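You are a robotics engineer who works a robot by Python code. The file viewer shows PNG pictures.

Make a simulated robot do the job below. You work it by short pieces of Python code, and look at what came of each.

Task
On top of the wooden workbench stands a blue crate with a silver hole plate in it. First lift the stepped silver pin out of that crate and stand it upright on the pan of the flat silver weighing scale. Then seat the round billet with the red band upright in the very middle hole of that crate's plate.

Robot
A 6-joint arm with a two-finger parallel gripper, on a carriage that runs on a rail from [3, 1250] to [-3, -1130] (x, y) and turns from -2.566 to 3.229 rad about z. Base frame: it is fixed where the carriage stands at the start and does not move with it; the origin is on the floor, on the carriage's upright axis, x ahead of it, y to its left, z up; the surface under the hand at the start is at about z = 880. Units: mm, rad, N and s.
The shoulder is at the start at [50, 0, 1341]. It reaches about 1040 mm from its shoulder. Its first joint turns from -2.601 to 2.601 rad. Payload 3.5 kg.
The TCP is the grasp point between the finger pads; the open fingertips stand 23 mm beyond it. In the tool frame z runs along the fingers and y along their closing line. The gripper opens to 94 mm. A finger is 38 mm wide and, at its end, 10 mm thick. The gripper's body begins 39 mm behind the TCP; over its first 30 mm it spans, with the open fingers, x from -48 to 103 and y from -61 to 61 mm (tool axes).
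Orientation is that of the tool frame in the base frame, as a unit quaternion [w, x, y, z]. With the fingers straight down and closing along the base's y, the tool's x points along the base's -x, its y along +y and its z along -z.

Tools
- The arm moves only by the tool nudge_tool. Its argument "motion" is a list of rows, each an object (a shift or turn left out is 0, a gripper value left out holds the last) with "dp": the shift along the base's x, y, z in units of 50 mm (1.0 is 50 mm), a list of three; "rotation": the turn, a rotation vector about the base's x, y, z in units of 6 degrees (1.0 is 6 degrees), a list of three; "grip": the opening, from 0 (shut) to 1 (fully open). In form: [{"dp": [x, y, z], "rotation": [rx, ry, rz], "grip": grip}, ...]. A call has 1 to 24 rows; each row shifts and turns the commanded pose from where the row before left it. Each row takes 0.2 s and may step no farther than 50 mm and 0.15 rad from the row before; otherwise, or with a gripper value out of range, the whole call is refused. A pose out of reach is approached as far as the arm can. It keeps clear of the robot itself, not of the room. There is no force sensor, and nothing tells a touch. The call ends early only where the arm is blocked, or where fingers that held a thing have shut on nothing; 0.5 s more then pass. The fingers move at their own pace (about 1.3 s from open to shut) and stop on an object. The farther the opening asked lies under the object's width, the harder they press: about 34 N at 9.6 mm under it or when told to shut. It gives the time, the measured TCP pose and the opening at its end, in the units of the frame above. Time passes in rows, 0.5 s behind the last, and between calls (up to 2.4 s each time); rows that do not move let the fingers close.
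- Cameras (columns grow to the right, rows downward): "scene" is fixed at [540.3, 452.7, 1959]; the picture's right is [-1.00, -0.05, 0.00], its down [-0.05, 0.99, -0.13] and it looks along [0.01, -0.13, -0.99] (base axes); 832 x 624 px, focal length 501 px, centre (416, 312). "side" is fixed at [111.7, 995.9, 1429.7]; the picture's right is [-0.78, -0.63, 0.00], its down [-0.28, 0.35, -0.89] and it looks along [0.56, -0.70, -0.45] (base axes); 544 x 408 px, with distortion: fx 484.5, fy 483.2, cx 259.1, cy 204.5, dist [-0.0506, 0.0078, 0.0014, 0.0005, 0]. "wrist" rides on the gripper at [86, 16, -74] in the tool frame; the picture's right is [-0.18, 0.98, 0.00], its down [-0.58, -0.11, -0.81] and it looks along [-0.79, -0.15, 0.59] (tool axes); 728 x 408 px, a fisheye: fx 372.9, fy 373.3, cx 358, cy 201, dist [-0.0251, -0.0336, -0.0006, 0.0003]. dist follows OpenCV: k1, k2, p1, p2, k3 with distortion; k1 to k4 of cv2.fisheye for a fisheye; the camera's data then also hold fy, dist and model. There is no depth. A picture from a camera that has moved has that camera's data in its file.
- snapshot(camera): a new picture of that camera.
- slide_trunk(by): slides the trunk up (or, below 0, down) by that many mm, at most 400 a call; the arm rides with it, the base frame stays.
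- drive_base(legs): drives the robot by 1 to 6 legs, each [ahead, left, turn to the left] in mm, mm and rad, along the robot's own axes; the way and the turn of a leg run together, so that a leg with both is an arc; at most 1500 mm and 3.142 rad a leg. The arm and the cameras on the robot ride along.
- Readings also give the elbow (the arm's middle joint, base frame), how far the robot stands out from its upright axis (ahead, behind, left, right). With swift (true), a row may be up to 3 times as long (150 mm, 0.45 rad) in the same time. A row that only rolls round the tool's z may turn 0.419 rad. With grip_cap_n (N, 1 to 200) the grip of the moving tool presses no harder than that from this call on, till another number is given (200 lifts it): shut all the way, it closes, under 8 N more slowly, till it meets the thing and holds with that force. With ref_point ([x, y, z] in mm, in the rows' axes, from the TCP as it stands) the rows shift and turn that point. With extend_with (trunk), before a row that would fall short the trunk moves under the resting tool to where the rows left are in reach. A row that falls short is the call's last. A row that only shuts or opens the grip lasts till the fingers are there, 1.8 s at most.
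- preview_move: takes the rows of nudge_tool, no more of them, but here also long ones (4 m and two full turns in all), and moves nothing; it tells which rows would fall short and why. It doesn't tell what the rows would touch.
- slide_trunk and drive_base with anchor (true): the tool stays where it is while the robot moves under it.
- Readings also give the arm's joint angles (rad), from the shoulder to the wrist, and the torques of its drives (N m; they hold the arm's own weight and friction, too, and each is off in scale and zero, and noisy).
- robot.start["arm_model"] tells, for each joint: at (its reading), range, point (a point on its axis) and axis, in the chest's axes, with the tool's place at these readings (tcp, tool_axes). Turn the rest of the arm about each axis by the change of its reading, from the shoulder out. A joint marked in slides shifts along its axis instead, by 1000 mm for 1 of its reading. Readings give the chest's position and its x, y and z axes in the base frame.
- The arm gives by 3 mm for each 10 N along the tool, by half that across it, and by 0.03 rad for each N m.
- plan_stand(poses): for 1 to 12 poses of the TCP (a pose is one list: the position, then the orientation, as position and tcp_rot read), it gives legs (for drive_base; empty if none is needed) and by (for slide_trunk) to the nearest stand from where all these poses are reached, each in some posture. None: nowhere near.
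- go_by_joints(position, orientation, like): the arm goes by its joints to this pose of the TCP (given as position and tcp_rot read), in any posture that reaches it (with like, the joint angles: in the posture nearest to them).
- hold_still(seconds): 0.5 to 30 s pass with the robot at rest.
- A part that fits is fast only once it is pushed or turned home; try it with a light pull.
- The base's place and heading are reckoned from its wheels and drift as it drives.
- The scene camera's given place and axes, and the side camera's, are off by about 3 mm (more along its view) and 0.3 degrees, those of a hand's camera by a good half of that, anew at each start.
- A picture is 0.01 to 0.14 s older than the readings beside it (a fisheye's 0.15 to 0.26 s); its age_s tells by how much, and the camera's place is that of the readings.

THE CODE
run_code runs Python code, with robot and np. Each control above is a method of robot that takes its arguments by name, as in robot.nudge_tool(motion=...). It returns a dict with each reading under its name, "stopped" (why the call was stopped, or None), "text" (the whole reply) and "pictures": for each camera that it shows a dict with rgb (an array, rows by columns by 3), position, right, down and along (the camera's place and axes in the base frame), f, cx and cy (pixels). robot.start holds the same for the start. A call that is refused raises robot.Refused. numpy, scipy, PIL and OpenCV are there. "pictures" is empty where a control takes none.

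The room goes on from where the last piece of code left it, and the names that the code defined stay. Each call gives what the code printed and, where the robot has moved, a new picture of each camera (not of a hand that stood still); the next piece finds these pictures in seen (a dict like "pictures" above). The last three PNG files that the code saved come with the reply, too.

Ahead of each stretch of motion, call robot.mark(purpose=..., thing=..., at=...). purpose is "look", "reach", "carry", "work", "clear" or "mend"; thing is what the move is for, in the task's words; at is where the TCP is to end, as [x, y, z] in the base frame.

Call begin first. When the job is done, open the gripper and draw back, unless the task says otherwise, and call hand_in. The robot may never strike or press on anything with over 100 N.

Request:
begin()

```text
The code runs in /workdir/runs/start0.
time_s: 0.0
position: [542.1, 18.4, 1168.0]
tcp_rot: [0.0, 0.0, 1.0, 0.0]
width: 93.9
joint angles: [-0.038, 0.0, 0.051, 0.042, 0.0, -1.571, 0.038]
joint torques: [-0.06, -0.04, -0.03, 0.04, -0.01, -0.07, -0.01]
elbow: [443.2, 15.7, 1340.4]
trunk travel left (down, up): [-866.0, 104.0]
robot x, y, heading: [0.9, 3.0, -0.001]
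stands out: [591.0, 218.0, 1461.0, 1340.0]
chest position: [0.9, 0.4, 1341.7]
chest axes: [[1.0, 0.0, 0.0], [0.0, 1.0, 0.0], [0.0, 0.0, 1.0]]
at 0 s; pictures: scene, wrist, side
```

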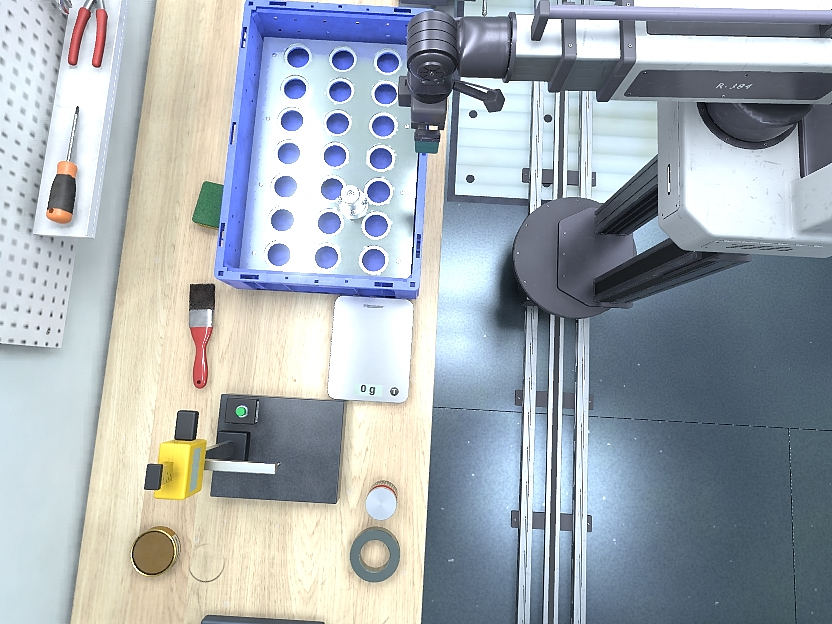

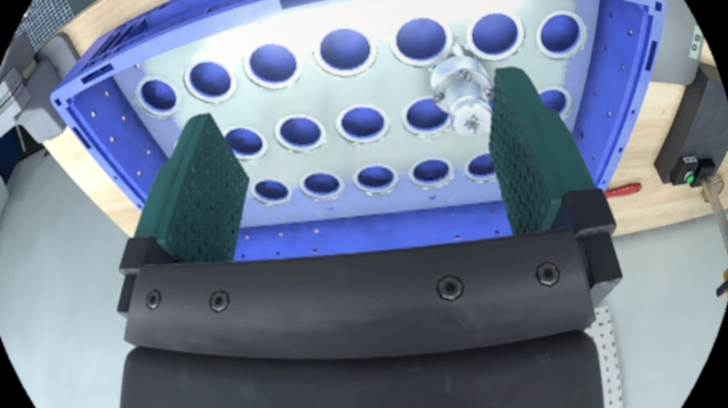

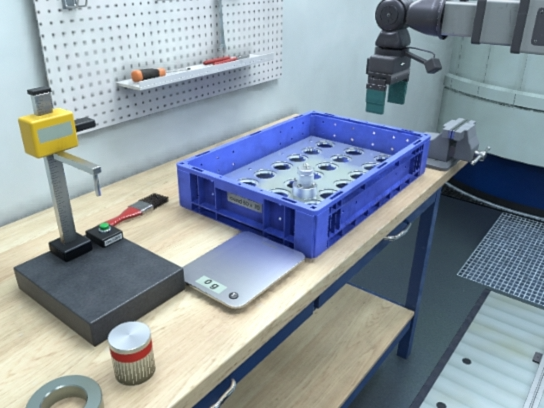

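```python
import numpy as np, cv2
from PIL import Image
s=robot.start
for k,v in s.items():
    if k not in('pictures',): print(k,v)
P=s['pictures']
for c,p in P.items():
    print(c,{k:v for k,v in p.items() if k!='rgb'})
def crop(p,x0,y0,x1,y1,k,name):
    im=Image.fromarray(np.asarray(p['rgb']).astype('uint8')).crop((x0,y0,x1,y1)).resize(((x1-x0)*k,(y1-y0)*k),Image.BICUBIC); im.save(name)
crop(P['scene'],250,130,430,310,6,'a.png')
crop(P['side'],230,120,400,240,6,'b.png')
crop(P['wrist'],380,0,580,160,6,'c.png')
```

```text
stopped None
text time_s: 0.0
position: [542.1, 18.4, 1168.0]
tcp_rot: [0.0, 0.0, 1.0, 0.0]
width: 93.9
joint angles: [-0.038, 0.0, 0.051, 0.042, 0.0, -1.571, 0.038]
joint torques: [-0.06, -0.04, -0.03, 0.04, -0.01, -0.07, -0.01]
elbow: [443.2, 15.7, 1340.4]
trunk travel left (down, up): [-866.0, 104.0]
robot x, y, heading: [0.9, 3.0, -0.001]
stands out: [591.0, 218.0, 1461.0, 1340.0]
chest position: [0.9, 0.4, 1341.7]
chest axes: [[1.0, 0.0, 0.0], [0.0, 1.0, 0.0], [0.0, 0.0, 1.0]]
time_s 0.0
position [542.1, 18.4, 1168.0]
tcp_rot [0.0, 0.0, 1.0, 0.0]
width 93.9
joint angles [-0.038, 0.0, 0.051, 0.042, 0.0, -1.571, 0.038]
joint torques [-0.06, -0.04, -0.03, 0.04, -0.01, -0.07, -0.01]
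elbow [443.2, 15.7, 1340.4]
trunk travel left (down, up) [-866.0, 104.0]
robot x, y, heading [0.9, 3.0, -0.001]
stands out [591.0, 218.0, 1461.0, 1340.0]
chest position [0.9, 0.4, 1341.7]
chest axes [[1.0, 0.0, 0.0], [0.0, 1.0, 0.0], [0.0, 0.0, 1.0]]
arm_model {'at': [-0.03787, 0.0, 0.05027, 0.04259, 0.0, -1.5708, 0.03805], 'range': [[-2.56563, 2.56563], [0.0, 0.0], [0.0, 0.24435], [0.0, 0.24435], [-2.86234, 2.86234], [-2.00713, 2.00713], [-3.00197, 3.00197]], 'point': [[50.0, 0.0, -110.0], [50.0, 0.0, 0.0], [380.1, 12.5, 0.0], [442.6, 14.9, 0.0], [442.6, 14.9, 0.0], [542.5, 18.7, 0.0], [542.5, 18.7, -65.0]], 'axis': [[0.0, 0.0, -1.0], [0.0, 0.0, 0.0], [0.9993, 0.0379, 0.0], [0.9993, 0.0379, 0.0], [0.9993, 0.0379, 0.0], [0.0379, -0.9993, 0.0001], [0.0, -0.0001, -1.0]], 'slides': [False, False, True, True, False, False, False], 'tcp': [542.6, 18.7, -172.0], 'tool_axes': [[-1.0, 0.0, 0.0], [0.0, 1.0, -0.0001], [0.0, -0.0001, -1.0]]}
scene {'position': array([ 540.3,  452.7, 1959. ]), 'right': array([-0.9987, -0.0513,  0.    ]), 'down': array([-0.0508,  0.9897, -0.1341]), 'along': array([ 0.0069, -0.1339, -0.991 ]), 'f': 501.4, 'cx': 416.0, 'cy': 312.0, 'age_s': 0.089}
wrist {'position': array([ 456.2,   34.6, 1243. ]), 'right': array([1.837e-01, 9.830e-01, 1.000e-04]), 'down': array([ 0.5812, -0.1088,  0.8064]), 'along': array([ 0.7927, -0.1481, -0.5913]), 'f': 372.9, 'cx': 358.0, 'cy': 201.0, 'fy': 373.3, 'dist': array([-0.0251, -0.0336, -0.0006,  0.0003]), 'model': 'fisheye', 'age_s': 0.187}
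side {'position': array([ 111.7,  995.9, 1429.7]), 'right': array([-0.7803, -0.6254,  0.    ]), 'down': array([-0.2808,  0.3503, -0.8935]), 'along': array([ 0.5588, -0.6972, -0.449 ]), 'f': 484.5, 'cx': 259.1, 'cy': 204.5, 'fy': 483.2, 'dist': array([-0.0506,  0.0078,  0.0014,  0.0005,  0.    ]), 'model': 'radial', 'age_s': 0.091}
at 0 s; pictures: a.png, b.png, c.png
```

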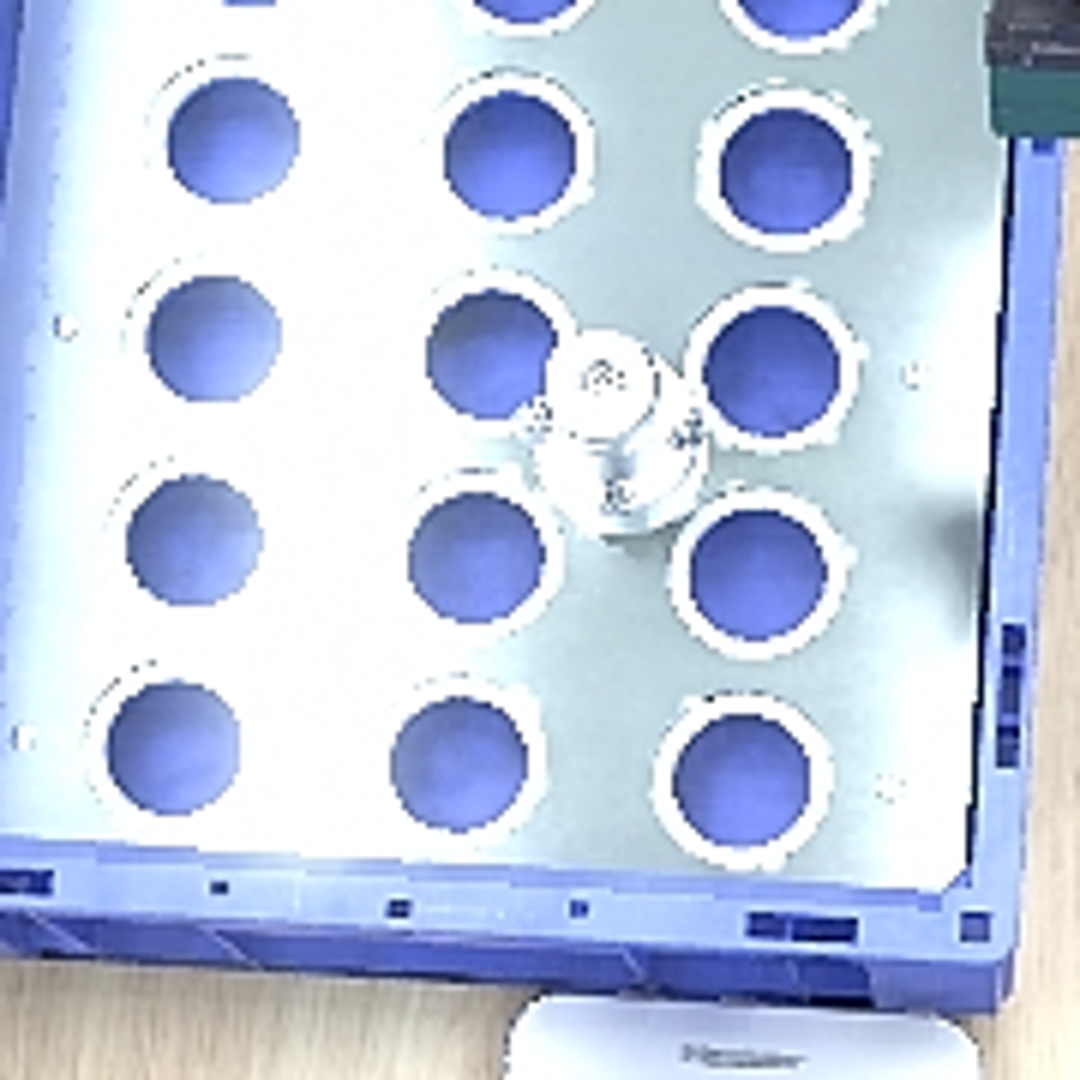

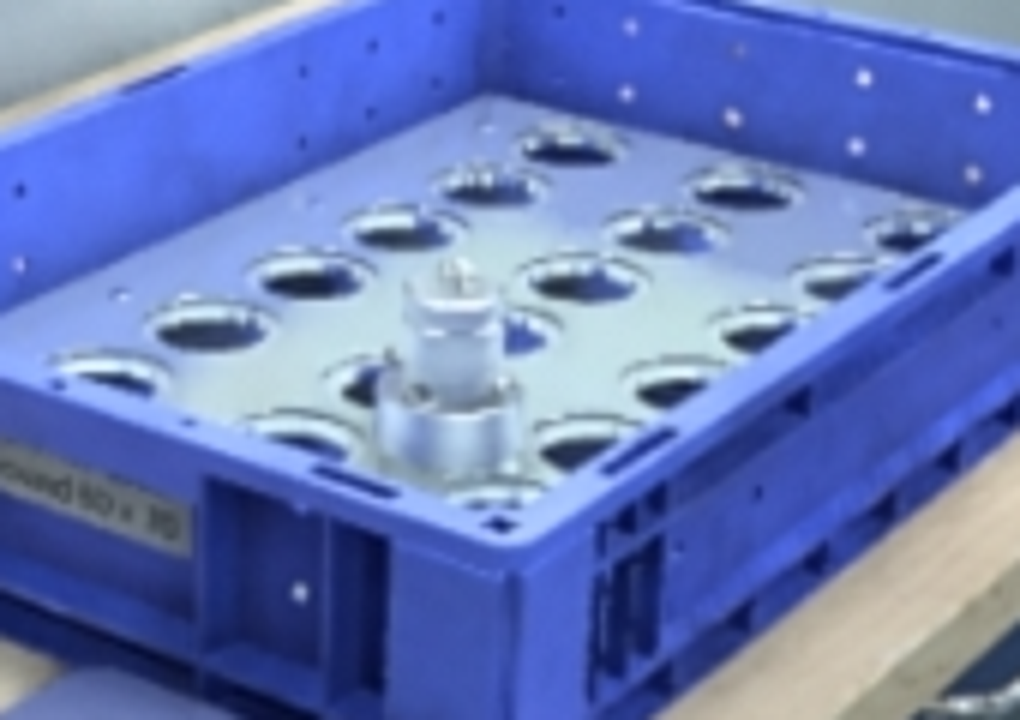

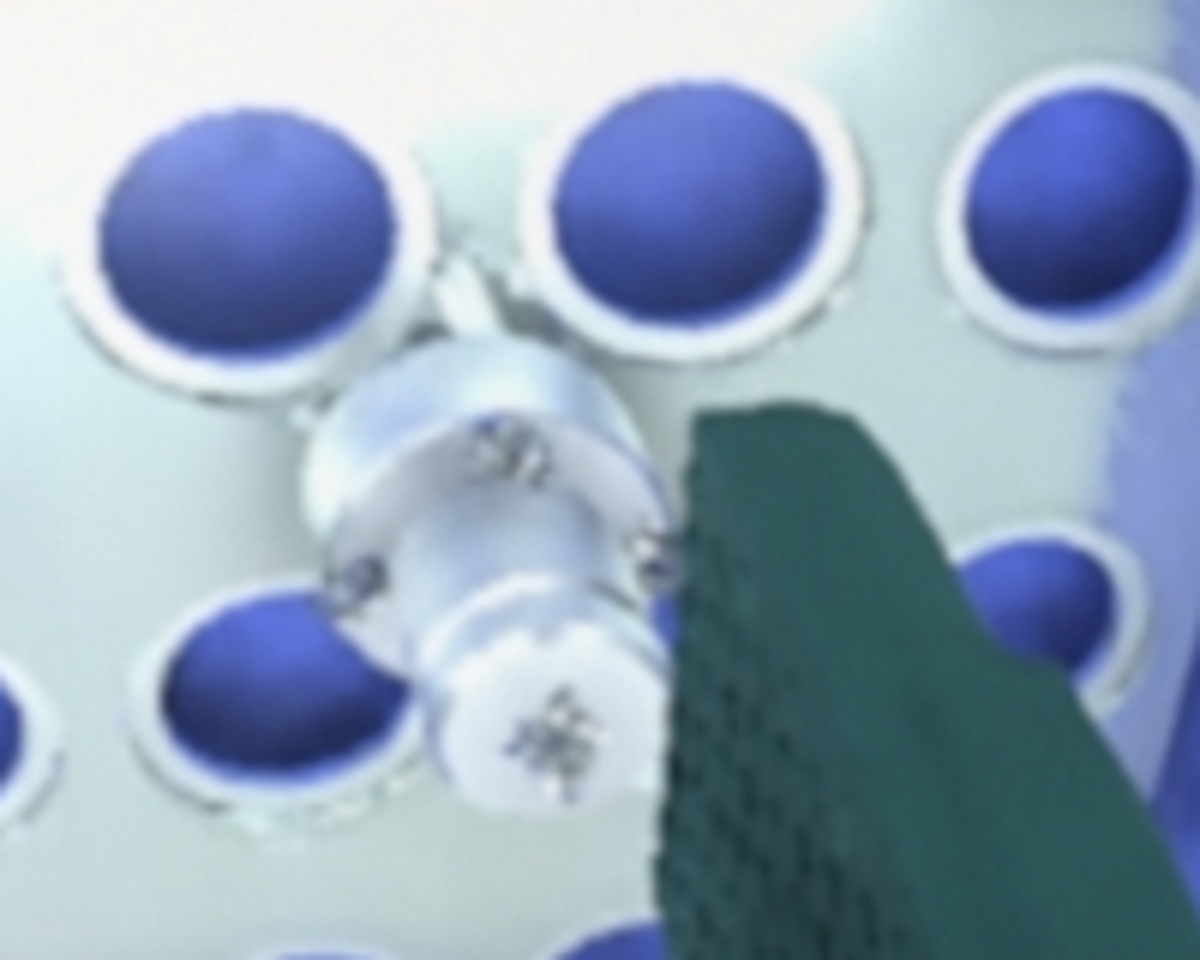

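```python
def ray(p,u,v):
    f=p['f'];fy=p.get('fy',f)
    K=np.array([[f,0,p['cx']],[0,fy,p['cy']],[0,0,1.]])
    pt=np.array([[[u,v]]],float)
    m=p.get('model')
    if m=='fisheye': x,y=cv2.fisheye.undistortPoints(pt,K,np.array(p['dist'],float))[0,0]
    elif m: x,y=cv2.undistortPoints(pt,K,np.array(p['dist'],float))[0,0]
    else: x,y=(u-p['cx'])/f,(v-p['cy'])/fy
    d=x*np.array(p['right'])+y*np.array(p['down'])+np.array(p['along'])
    return np.array(p['position'],float),d/np.linalg.norm(d)
def proj(p,X):
    X=np.atleast_2d(np.array(X,float))-p['position']
    c=np.stack([X@p['right'],X@p['down'],X@p['along']],1)
    f=p['f'];fy=p.get('fy',f);m=p.get('model')
    if m=='fisheye':
        r=np.hypot(c[:,0],c[:,1]);th=np.arctan2(r,c[:,2]);k=p['dist']
        td=th*(1+k[0]*th**2+k[1]*th**4+k[2]*th**6+k[3]*th**8)
        x=c[:,0]/np.maximum(r,1e-9)*td;y=c[:,1]/np.maximum(r,1e-9)*td
    else:
        x=c[:,0]/c[:,2];y=c[:,1]/c[:,2]
        if m:
            k1,k2,p1,p2,k3=p['dist'];r2=x*x+y*y;g=1+k1*r2+k2*r2**2+k3*r2**3
            x,y=x*g+2*p1*x*y+p2*(r2+2*x*x),y*g+p1*(r2+2*y*y)+2*p2*x*y
    return np.stack([f*x+p['cx'],fy*y+p['cy']],1)
def onz(p,u,v,z):
    o,d=ray(p,u,v);return o+d*(z-o[2])/d[2]
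def tri(obs):
    A=np.zeros((3,3));b=np.zeros(3);R=[]
    for p,u,v in obs:
        o,d=ray(p,u,v);M=np.eye(3)-np.outer(d,d);A+=M;b+=M@o;R.append((o,M))
    X=np.linalg.solve(A,b)
    return X,[round(float(np.linalg.norm(M@(X-o))),1) for o,M in R]
np.set_printoptions(precision=1,suppress=True)
S,D,W=P['scene'],P['side'],P['wrist']
print('pin top',tri([(S,250+602/6,130+385/6),(D,230+452/6,120+290/6),(W,380+555/6,725/6)]))
print('mid hole',tri([(S,335,156),(W,363,123)]))
print('billet top',tri([(S,380.5,503.5),(D,129.5,336.5)]))
print('scale T',tri([(S,394,391.5),(D,234,296)]))
crop(S,320,280,430,420,7,'a.png')
crop(D,90,220,320,400,5,'b.png')
crop(S,340,460,420,600,7,'c.png')
```

```text
pin top (array([691. ,  95. , 992.2]), [4.5, 2.2, 3.0])
mid hole (array([738.9, -15.3, 925.5]), [3.9, 3.9])
billet top (array([596.6, 693.6, 943.5]), [0.7, 0.7])
scale T (array([584.6, 478.8, 894.8]), [0.7, 0.7])
at 0 s; pictures: a.png, b.png, c.png
```

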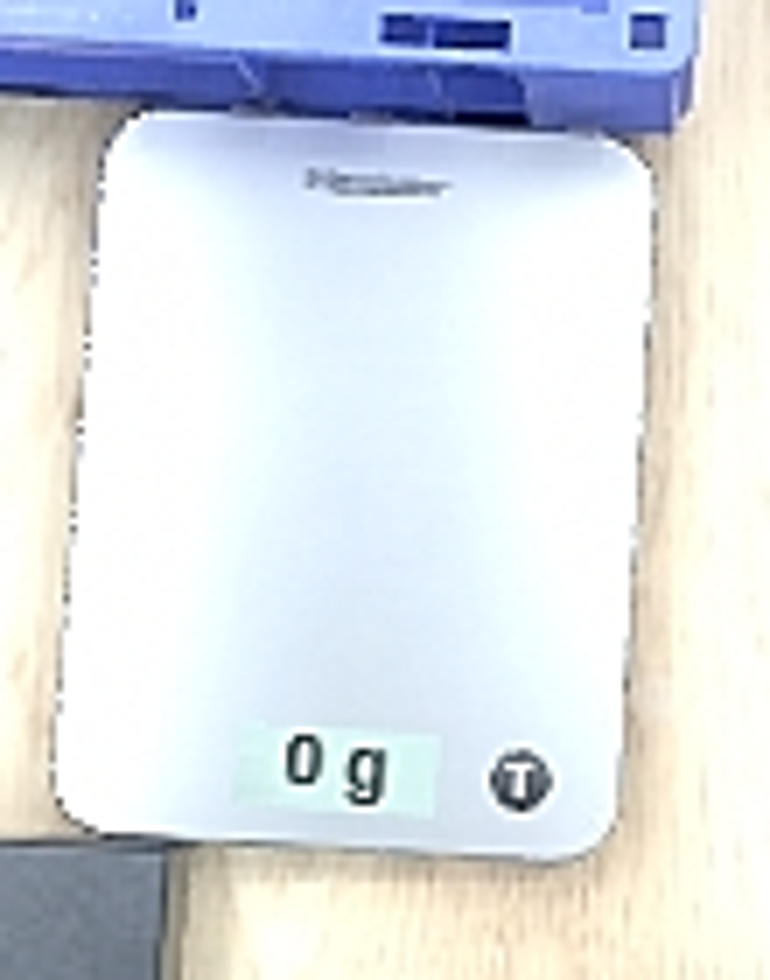

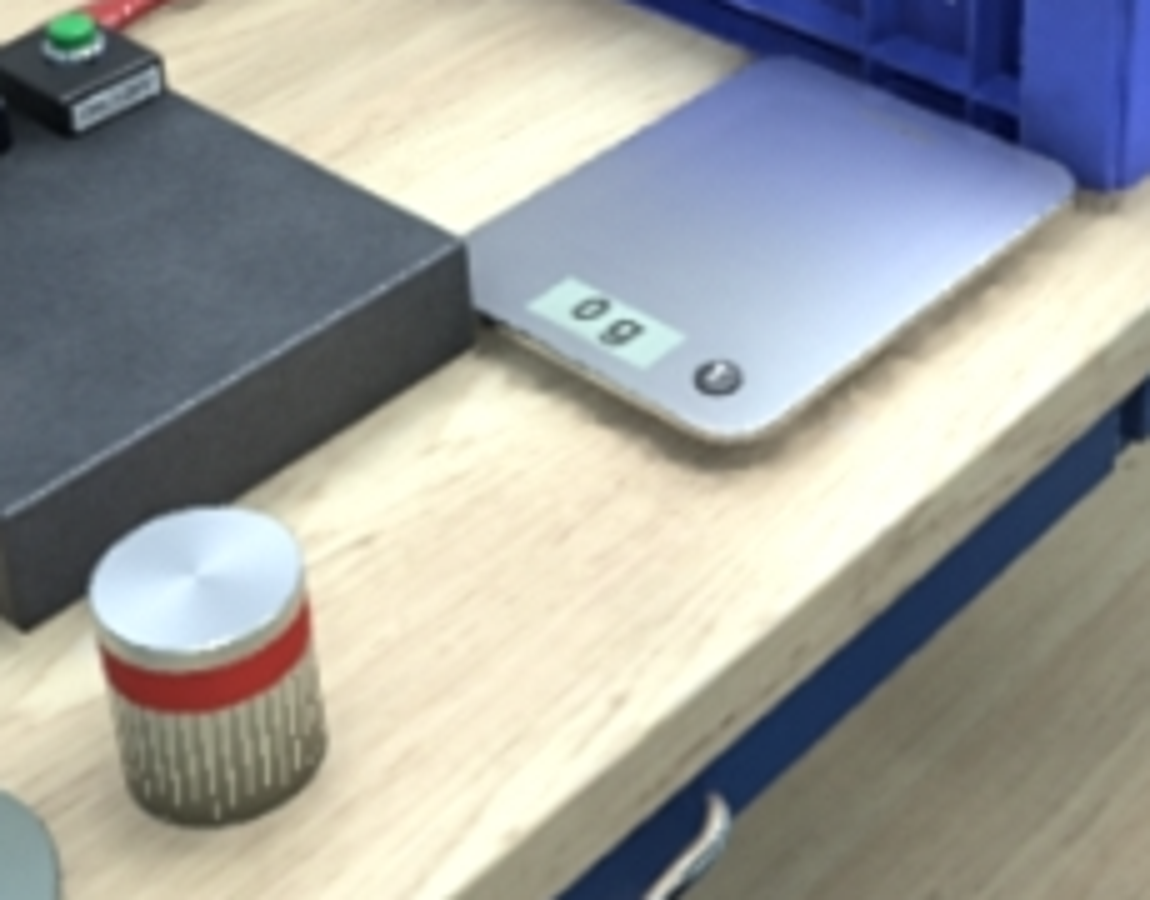

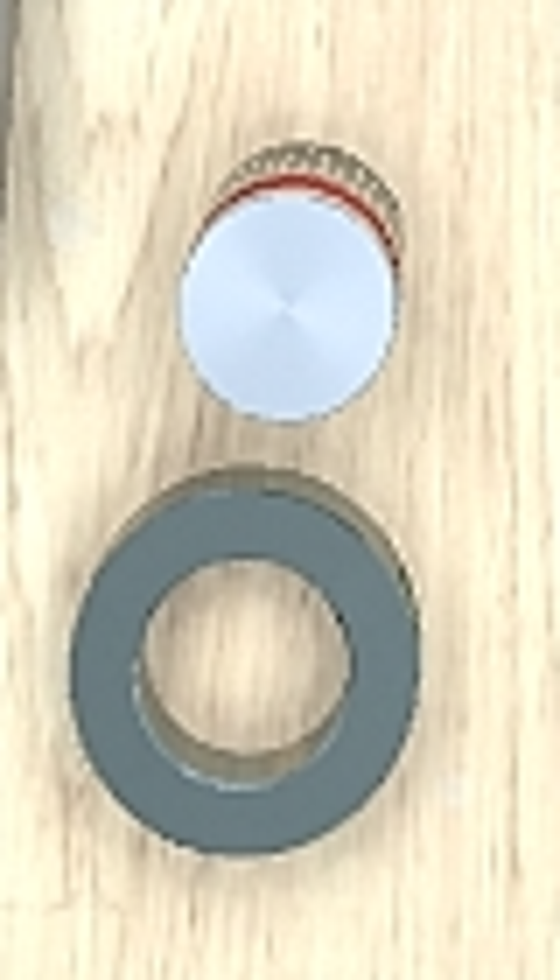

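```python
def avg(cam,n=8):
    ps=[robot.snapshot(camera=cam)['pictures'][cam] for i in range(n)]
    p=dict(ps[-1]); a=np.stack([np.asarray(q['rgb'],float) for q in ps]); p['rgb']=a.mean(0); print(cam,'noise',a.std(0).mean()); return p
S=avg('scene');D=avg('side');W0=avg('wrist')
print(W0['position'],W0['right'],W0['along'])
def crop(p,x0,y0,x1,y1,k,name,gam=1,pts=None):
    a=np.clip(np.asarray(p['rgb'],float),0,255); a=255*(a/255)**gam
    im=np.array(Image.fromarray(a.astype('uint8')).crop((x0,y0,x1,y1)).resize(((x1-x0)*k,(y1-y0)*k),Image.BICUBIC))
    if pts is not None:
        for u,v in pts: cv2.circle(im,(int(round((u+.5-x0)*k)),int(round((v+.5-y0)*k))),1,(255,0,0),-1)
    Image.fromarray(im).save(name)
crop(D,240,135,360,215,10,'a.png')
crop(W0,230,10,460,160,5,'b.png',2)
crop(S,310,135,410,245,10,'c.png',3)
```

```text
scene noise 0.6878547182608435
side noise 0.6941255628049943
wrist noise 8.658604283623584
[ 456.2   34.6 1243. ] [0.2 1.  0. ] [ 0.8 -0.1 -0.6]
at 0 s; pictures: a.png, b.png, c.png
```

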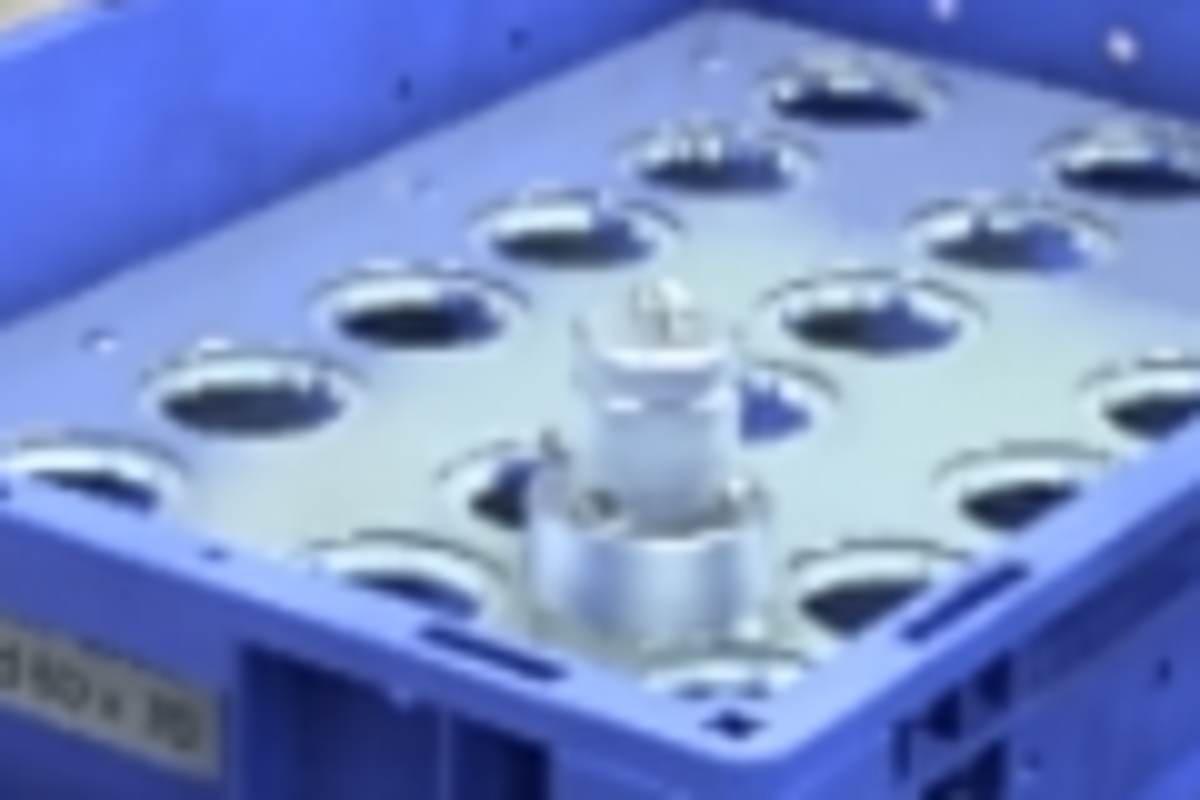

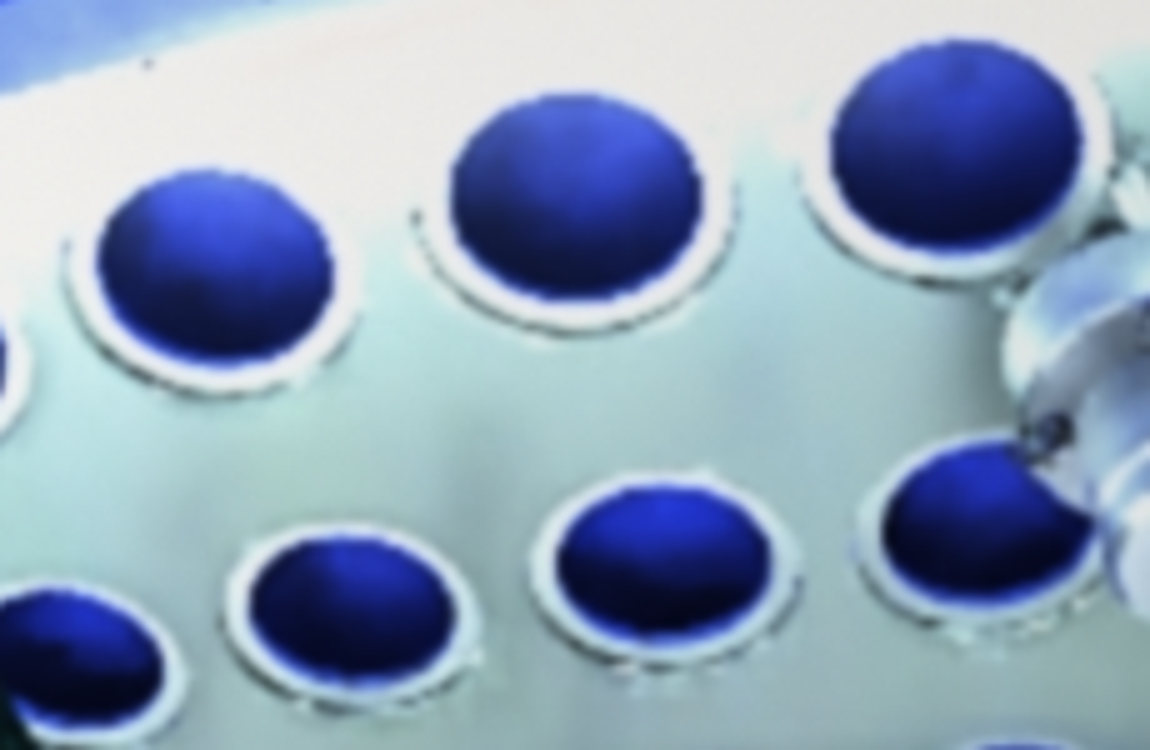

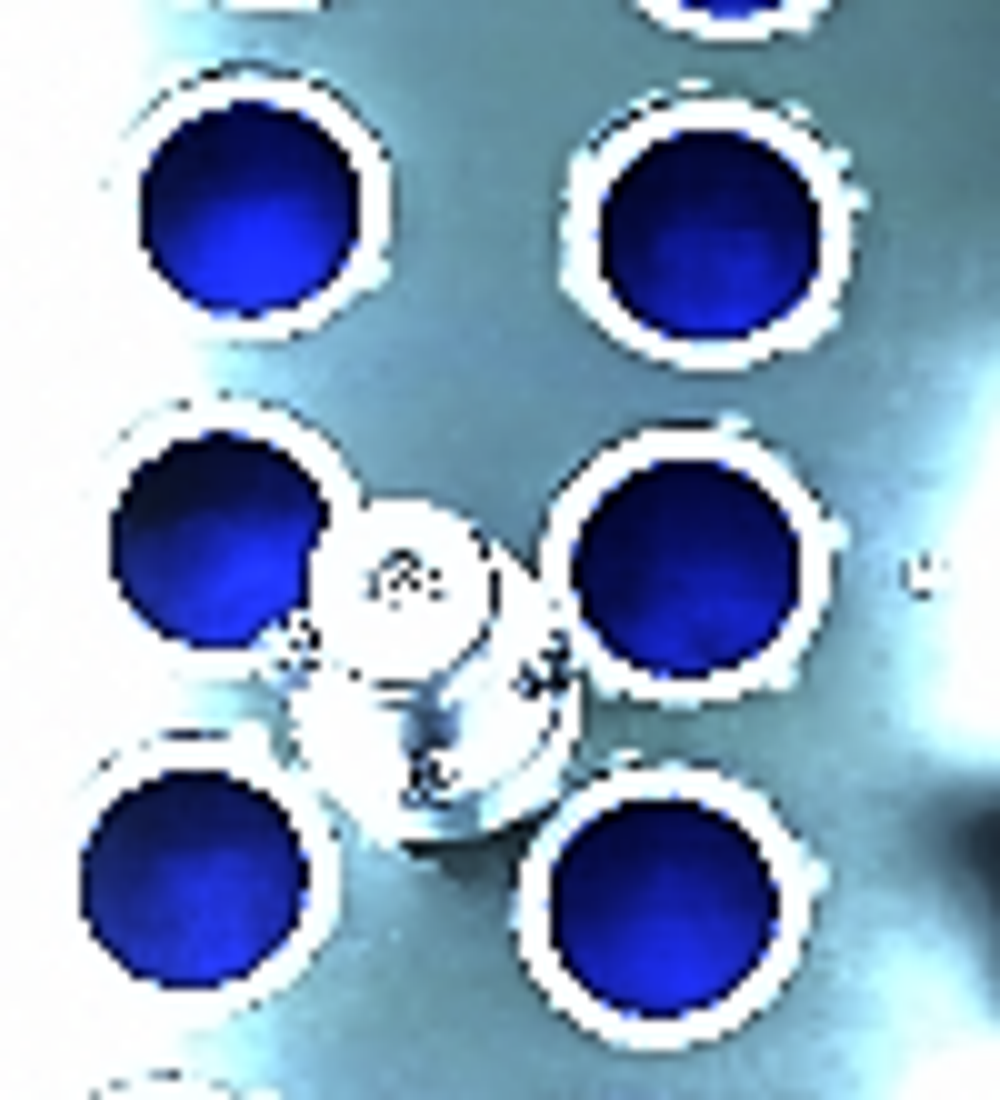

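```python
p0=np.array(s['position'])
def pv(pts,rots=None):
    rows=[];c=p0
    for i,q in enumerate(pts):
        q=np.array(q,float);r={'dp':list((q-c)/50)}
        if rots: r['rotation']=[0,0,rots[i]/6]
        rows.append(r);c=q
    print(robot.preview_move(motion=rows)['text'])
pv([[690,95,1100],[690,95,975],[690,95,1080],[630,380,1080],[630,380,945],[597,694,1050],[597,694,925]])
print(robot.plan_stand(poses=[[690,95,975,0,0,1,0],[630,380,945,0,0,1,0],[597,694,925,0,0,1,0],[739,-15,960,0,0,1,0]])['text'])
```

```text
would fall short: row 1, 2, 3, 4, 5, 6, 7 (row 1: the arm can't take that pose from this posture; short by 177.0 mm and 0.0 rad; no clear posture reaches the last pose from here; with extend_with the robot looks for a place from which the rows are in reach)
legs: None
by: None
at 0 s; pictures: scene, wrist, side
```

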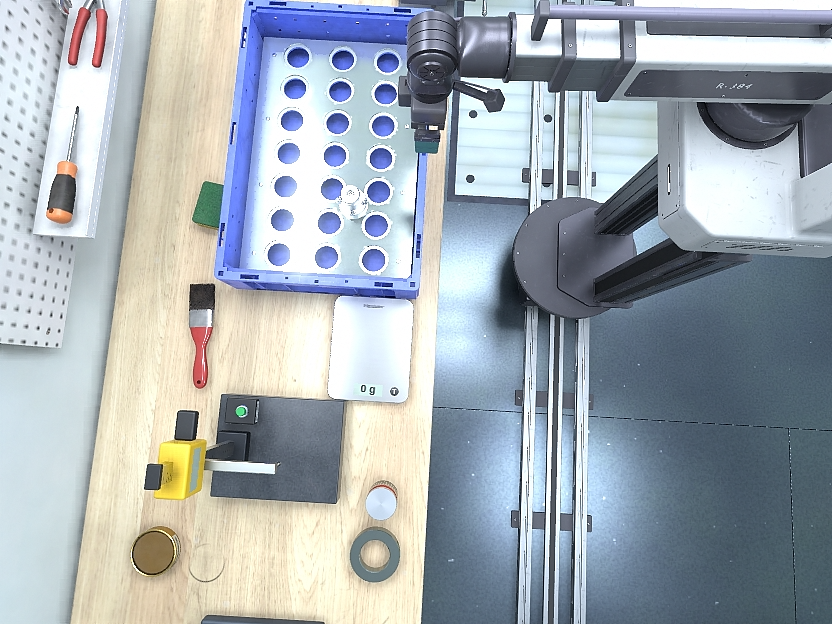

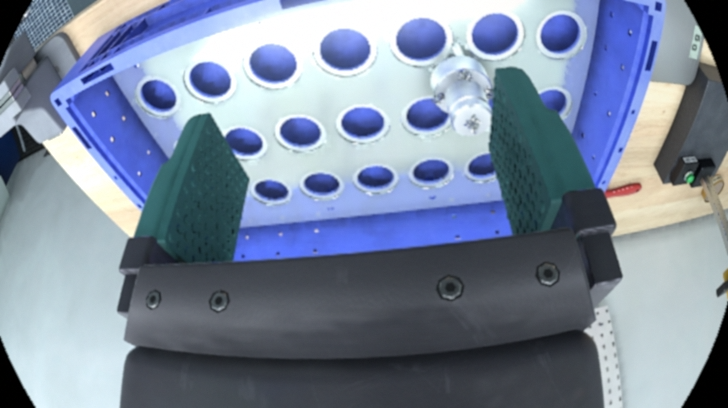

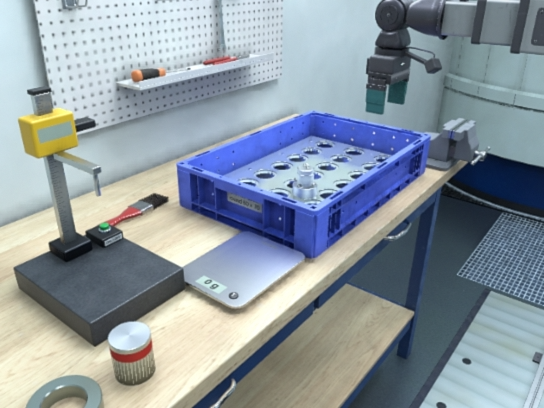

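```python
for pts in ([[690,95,1168]],[[560,18.4,1168]],[[542.1,18.4,1158]],[[542.1,18.4,1140]],[[542.1,18.4,1120]],[[542.1,18.4,1100]],[[542.1,18.4,1000]],[[542.1,18.4,1200]],[[542.1,18.4,1250]],[[597,694,1168]],[[630,380,1168]],[[739,-15,1168]]):
    print(pts,end=' ');pv(pts)
print('steps');pv([[542.1,18.4,1168-10*i] for i in range(1,22)])
for q in [[690,95,975,0,0,1,0],[630,380,945,0,0,1,0],[597,694,925,0,0,1,0],[739,-15,960,0,0,1,0]]:
    print(q,robot.plan_stand(poses=[q])['text'])
```

```text
[[690, 95, 1168]] every row is in reach
[[560, 18.4, 1168]] every row is in reach
[[542.1, 18.4, 1158]] would fall short: row 1 (row 1: the arm can't take that pose from this posture; short by 10.0 mm and 0.0 rad; no clear posture reaches the last pose from here; with extend_with the robot looks for a place from which the rows are in reach)
[[542.1, 18.4, 1140]] would fall short: row 1 (row 1: the arm can't take that pose from this posture; short by 28.0 mm and 0.0 rad; no clear posture reaches the last pose from here; with extend_with the robot looks for a place from which the rows are in reach)
[[542.1, 18.4, 1120]] would fall short: row 1 (row 1: the arm can't take that pose from this posture; short by 47.0 mm and 0.0 rad; no clear posture reaches the last pose from here; with extend_with the robot looks for a place from which the rows are in reach)
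[[542.1, 18.4, 1100]] would fall short: row 1 (row 1: the arm can't take that pose from this posture; short by 68.0 mm and 0.0 rad; no clear posture reaches the last pose from here; with extend_with the robot looks for a place from which the rows are in reach)
[[542.1, 18.4, 1000]] would fall short: row 1 (row 1: the arm can't take that pose from this posture; short by 167.0 mm and 0.0 rad; no clear posture reaches the last pose from here; with extend_with the robot looks for a place from which the rows are in reach)
[[542.1, 18.4, 1200]] would fall short: row 1 (row 1: the arm can't take that pose from this posture; short by 32.0 mm and 0.0 rad; no clear posture reaches the last pose from here; with extend_with the robot looks for a place from which the rows are in reach)
[[542.1, 18.4, 1250]] would fall short: row 1 (row 1: the arm can't take that pose from this posture; short by 83.0 mm and 0.0 rad; no clear posture reaches the last pose from here; with extend_with the robot looks for a place from which the rows are in reach)
[[597, 694, 1168]] would fall short: row 1 (row 1: joint 2, 3 at its end (1 is at the shoulder); short by 19.0 mm and 0.0 rad; no clear posture reaches the last pose from here; with extend_with the robot looks for a place from which the rows are in reach)
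[[630, 380, 1168]] every row is in reach
[[739, -15, 1168]] every row is in reach
steps
would fall short: row 1, 2, 3, 4, 5, 6, 7, 8, 9, 10, 11, 12, 13, 14, 15, 16, 17, 18, 19, 20, 21 (row 1: the arm can't take that pose from this posture; short by 10.0 mm and 0.0 rad; no clear posture reaches the last pose from here; with extend_with the robot looks for a place from which the rows are in reach)
[690, 95, 975, 0, 0, 1, 0] legs: None
by: None
[630, 380, 945, 0, 0, 1, 0] legs: None
by: None
[597, 694, 925, 0, 0, 1, 0] legs: None
by: None
[739, -15, 960, 0, 0, 1, 0] legs: None
by: None
at 0 s; pictures: scene, wrist, side
```

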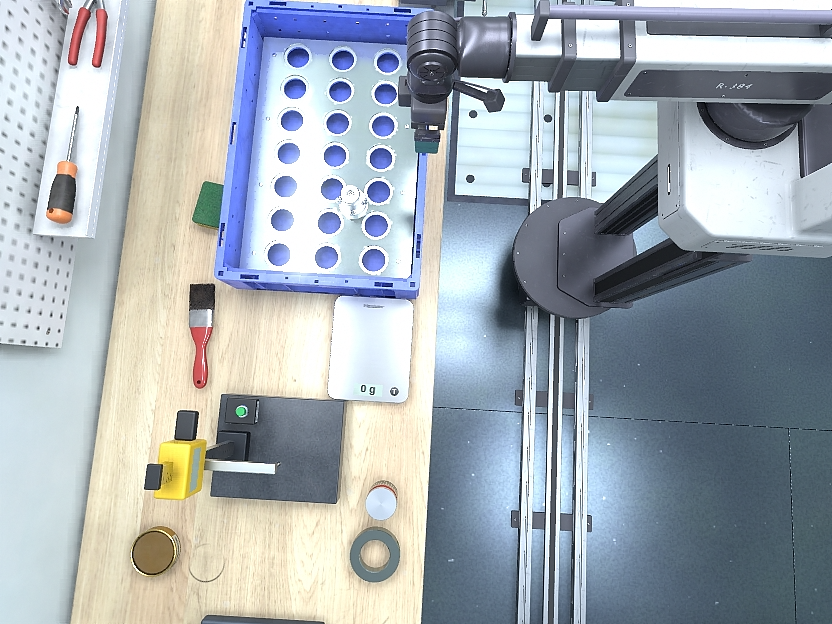

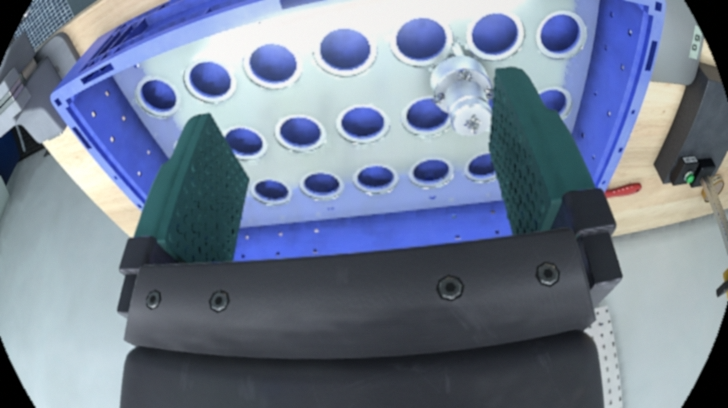

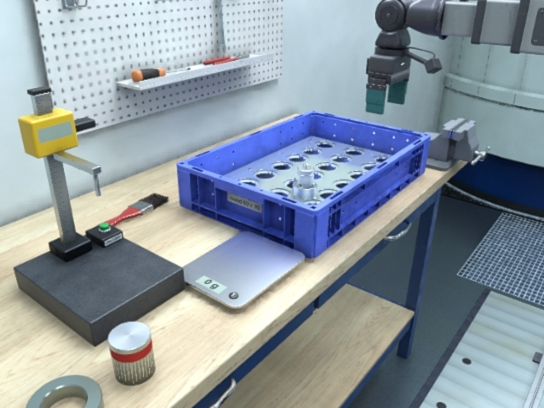

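```python
from scipy.ndimage import map_coordinates, gaussian_filter, label, center_of_mass
from scipy.optimize import least_squares
from scipy.spatial.transform import Rotation as Rot
np.set_printoptions(precision=2,suppress=True,linewidth=160)
def circ(c,r,n=48,a0=0,a1=2*np.pi):
    a=np.linspace(a0,a1,n,endpoint=False);return np.stack([c[0]+r*np.cos(a),c[1]+r*np.sin(a),np.full(n,c[2])],1)
def hole(g,i,j):
    x0,y0,z,th,px,py=g[:6];c,s_=np.cos(th),np.sin(th)
    return np.array([x0+c*i*px-s_*j*py,y0+s_*i*px+c*j*py,z])
for nm,uv in dict(a=(297,57),b=(387,62),c=(279,254),d=(373,260),m=(335,156)).items(): print(nm,onz(S,*uv,920))
print('gauge tip',tri([(S,277,468),(D,99,168)]))
print('granite corner',tri([(S,337,503),(D,91,323)]), tri([(S,344,401),(D,183,267.5)]))
print('crate corner sq',tri([(S,250+975/6-.5,130+927/6-.5),(D,240+73.2-.5,135+72.2-.5)]))
print('green button',tri([(S,241,411),(D,104,226)]))
print('scale corners',[onz(S,*uv,895) for uv in [(335,295),(414,299),(409,404),(327,399)]])
```

```text
a [ 844.03 -251.07  920.  ]
b [ 641.48 -249.31  920.  ]
c [844.55 203.07 920.  ]
d [644.31 205.85 920.  ]
m [741.74 -21.81 920.  ]
gauge tip (array([ 753.  ,  602.08, 1138.86]), [0.1, 0.1])
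granite corner (array([683.98, 701.7 , 926.84]), [0.2, 0.2]) (array([684.74, 503.34, 926.42]), [0.9, 0.9])
crate corner sq (array([558.34, 269.11, 999.57]), [0.9, 0.9])
green button (array([880.96, 531.59, 957.55]), [0.9, 0.9])
scale corners [array([723.62, 281.02, 895.  ]), array([553.45, 281.  , 895.  ]), array([552.37, 503.42, 895.  ]), array([724.26, 501.93, 895.  ])]
at 0 s; pictures: none, as the robot has not moved
```

```python
def edges(p,c,r,chan,sign,span=4,n=48,minstep=25,a0=0,a1=2*np.pi):
    # radial edge search round a horizontal circle; returns pixel points
    a=np.linspace(a0,a1,n,endpoint=False);rs=np.linspace(r-span,r+span,81);out=[]
    for t in a:
        X=np.stack([c[0]+rs*np.cos(t),c[1]+rs*np.sin(t),np.full(len(rs),c[2])],1);uv=proj(p,X)
        if uv.min()<1 or uv[:,0].max()>chan.shape[1]-2 or uv[:,1].max()>chan.shape[0]-2: continue
        pr=sign*map_coordinates(chan,[uv[:,1],uv[:,0]],order=3,prefilter=False)
        g=np.gradient(pr);k=g.argmax()
        if 4<k<76 and pr[k:].max()-pr[:k].min()>minstep: out.append(uv[k])
    return np.array(out).reshape(-1,2)
def rays(p,uv):
    f=p['f'];fy=p.get('fy',f);K=np.array([[f,0,p['cx']],[0,fy,p['cy']],[0,0,1.]]);pt=np.array(uv,float).reshape(-1,1,2);m=p.get('model')
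    if m=='fisheye': xy=cv2.fisheye.undistortPoints(pt,K,np.array(p['dist'],float))[:,0]
    else: xy=cv2.undistortPoints(pt,K,np.array(p['dist'],float) if m else None)[:,0]
    return xy[:,:1]*p['right']+xy[:,1:]*p['down']+p['along']
def onzs(p,uv,z):
    d=rays(p,uv);return p['position']+d*((z-p['position'][2])/d[:,2:])
def fitc(X,c,r):
    q=least_squares(lambda q:np.hypot(X[:,0]-q[0],X[:,1]-q[1])-q[2],[c[0],c[1],r],loss='soft_l1',f_scale=.3)
    return q.x,np.median(np.abs(q.fun))
def holes(p,g,r=23.5,span=9,minn=34):
    ch=np.asarray(p['rgb'],float)[...,1];out={}
    for i in(-1,0,1):
        for j in range(-3,4):
            c=hole(g,i,j);rr=r;ok=True
            for sp in(span,span*.6,3.5):
                e=edges(p,c,rr,ch,1,sp,minstep=45)
                if len(e)<20: ok=False;break
                q,m=fitc(onzs(p,e,c[2]),c,rr);c=np.array([q[0],q[1],c[2]]);rr=q[2]
            if ok and len(e)>=minn: out[i,j]=(e,c,rr,m)
    return out
g=[743.5,-22.5,920,-0.011,100.6,75.8]
HS=holes(S,g);HW=holes(W0,[743.5,-15,920,-0.011,100.6,75.8])
for H in(HS,HW):
    for k,(e,c,r,m) in H.items(): print(k,len(e),c,round(r,2),round(m,2))
    print()
```

```text
(-1, -3) 48 [ 640.51 -248.82  920.  ] 24.55 0.26
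(-1, -2) 48 [ 641.15 -173.41  920.  ] 24.46 0.2
(-1, -1) 48 [641.8  -97.47 920.  ] 24.47 0.25
(-1, 0) 48 [642.32 -21.91 920.  ] 24.46 0.2
(-1, 1) 48 [642.55  53.94 920.  ] 24.65 0.21
(-1, 2) 48 [643.41 129.55 920.  ] 24.55 0.23
(-1, 3) 48 [643.88 205.07 920.  ] 24.41 0.22
(0, -3) 48 [ 741.54 -249.87  920.  ] 24.45 0.33
(0, -2) 48 [ 742.34 -174.26  920.  ] 24.6 0.22
(0, -1) 48 [742.44 -98.5  920.  ] 24.59 0.26
(0, 0) 48 [742.95 -22.86 920.  ] 24.54 0.19
(0, 1) 46 [743.87  52.68 920.  ] 24.23 0.35
(0, 2) 48 [744.01 128.59 920.  ] 24.49 0.26
(0, 3) 48 [744.46 204.23 920.  ] 24.49 0.3
(1, -3) 48 [ 842.6  -251.07  920.  ] 24.63 0.2
(1, -2) 48 [ 843.12 -175.22  920.  ] 24.56 0.18
(1, -1) 48 [843.64 -99.57 920.  ] 24.57 0.24
(1, 0) 48 [843.98 -23.52 920.  ] 24.44 0.21
(1, 1) 45 [844.52  52.07 920.  ] 24.4 0.27
(1, 2) 48 [845.05 127.65 920.  ] 24.42 0.31
(1, 3) 48 [845.45 203.59 920.  ] 24.35 0.27

(-1, -3) 43 [ 639.71 -239.86  920.  ] 24.2 0.13
(-1, -2) 48 [ 639.79 -164.48  920.  ] 24.38 0.11
(-1, -1) 48 [639.84 -88.85 920.  ] 24.38 0.18
(-1, 0) 48 [639.9  -13.12 920.  ] 24.44 0.17
(-1, 1) 48 [640.    62.45 920.  ] 24.47 0.1
(-1, 2) 48 [640.14 138.06 920.  ] 24.49 0.09
(-1, 3) 48 [640.07 213.53 920.  ] 24.39 0.1
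(0, -2) 38 [ 740.19 -164.45  920.  ] 24.06 0.19
(0, -1) 48 [740.45 -88.93 920.  ] 24.16 0.17
(0, 0) 46 [740.41 -13.44 920.  ] 24.26 0.16
(0, 1) 39 [740.4   61.97 920.  ] 24.19 0.18
(1, -2) 47 [ 840.51 -164.45  920.  ] 23.79 0.36
(1, -1) 44 [840.88 -89.05 920.  ] 24.0 0.18
(1, 0) 48 [840.27 -13.65 920.  ] 23.7 0.39
(1, 1) 47 [840.37  62.05 920.  ] 23.65 0.44
at 0 s; pictures: none, as the robot has not moved
```

```python
def adj(p,v):
    q=dict(p);R=Rot.from_rotvec(v[3:6]).as_matrix()
    q['position']=np.array(p['position'])+v[:3]
    for k in('right','down','along'): q[k]=R@np.array(p[k])
    return q
cs={k:proj(S,v[1])[0] for k,v in HS.items()};cw={k:proj(W0,v[1])[0] for k,v in HW.items()}
pairs=[((277,468),(99,168)),((337,503),(91,323)),((344,401),(183,267.5)),((412,284),(312.7,206.7)),((241,411),(104,226)),((394,391),(233.1,295)),((380.8,503.7),(129.1,335.8))]
def res(x):
    g=x[:6];Sa=adj(S,x[6:12]);Da=adj(D,x[12:18]);Wa=adj(W0,x[18:24]);r=[]
    for k in cs: r+=list((proj(Sa,hole(g,*k))[0]-cs[k])/.2)
    for k in cw: r+=list((proj(Wa,hole(g,*k))[0]-cw[k])/.3)
    for n,(a,b) in enumerate(pairs):
        X=x[24+3*n:27+3*n];r+=list((proj(Sa,X)[0]-a)/.8)+list((proj(Da,X)[0]-b)/.8)
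    X=x[-3:]
    r+=list((proj(Sa,X)[0]-(349.7,193.7))/.7)+list((proj(Da,X)[0]-(304.8,167.8))/.7)+list((proj(Wa,X)[0]-(472,120.5))/1.5)
    for o,(a,b) in((6,(3,.3)),(12,(3,.3)),(18,(1.7,.17))): r+=list(x[o:o+3]/a)+list(x[o+3:o+6]/np.radians(b))
    return np.array(r)
x0=np.r_[g,np.zeros(18),np.concatenate([tri([(S,*a),(D,*b)])[0] for a,b in pairs]),690,97,992]
o=least_squares(res,x0,x_scale='jac');x=o.x
print(o.cost,x[:6],x[3]*1000);[print(x[k:k+3],np.degrees(x[k+3:k+6])) for k in(6,12,18)];print(x[24:].reshape(-1,3))
G=x[:6].copy();vS,vD,vW=x[6:12].copy(),x[12:18].copy(),x[18:24].copy()
Sa,Da,Wa=adj(S,vS),adj(D,vD),adj(W0,vW)
pt=x[-3:].copy();bt=x[-6:-3].copy()
pin=np.vstack([circ(pt,19),circ([*pt[:2],pt[2]-40],30),circ([*pt[:2],pt[2]-40],19),circ([*pt[:2],pt[2]-70],30)])
crop(Da,280,150,330,210,14,'a.png',1.5,proj(Da,pin))
crop(Wa,410,35,510,145,9,'b.png',1.5,proj(Wa,pin))
bil=np.vstack([circ(bt,30),circ([*bt[:2],880],30)])
crop(Da,95,310,170,395,11,'c.png',1,proj(Da,bil))
```

```text
5.871686778108735 [739.51 -13.82 923.44  -0.    99.99  75.02] -2.539417767330065
[-0.03  1.19 -2.68] [0.17 0.23 0.27]
[-0.4   1.15  0.92] [-0.04  0.   -0.13]
[ 0.14 -0.75  0.57] [ 0.04 -0.16 -0.05]
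[[ 746.94  605.   1142.48]
 [ 677.32  704.25  933.  ]
 [ 678.75  507.36  932.  ]
 [ 554.35  273.93 1003.56]
 [ 872.6   535.75  963.57]
 [ 580.42  482.46  901.89]
 [ 590.45  696.29  950.84]
 [ 689.76   96.43  993.9 ]]
at 0 s; pictures: a.png, b.png, c.png
```

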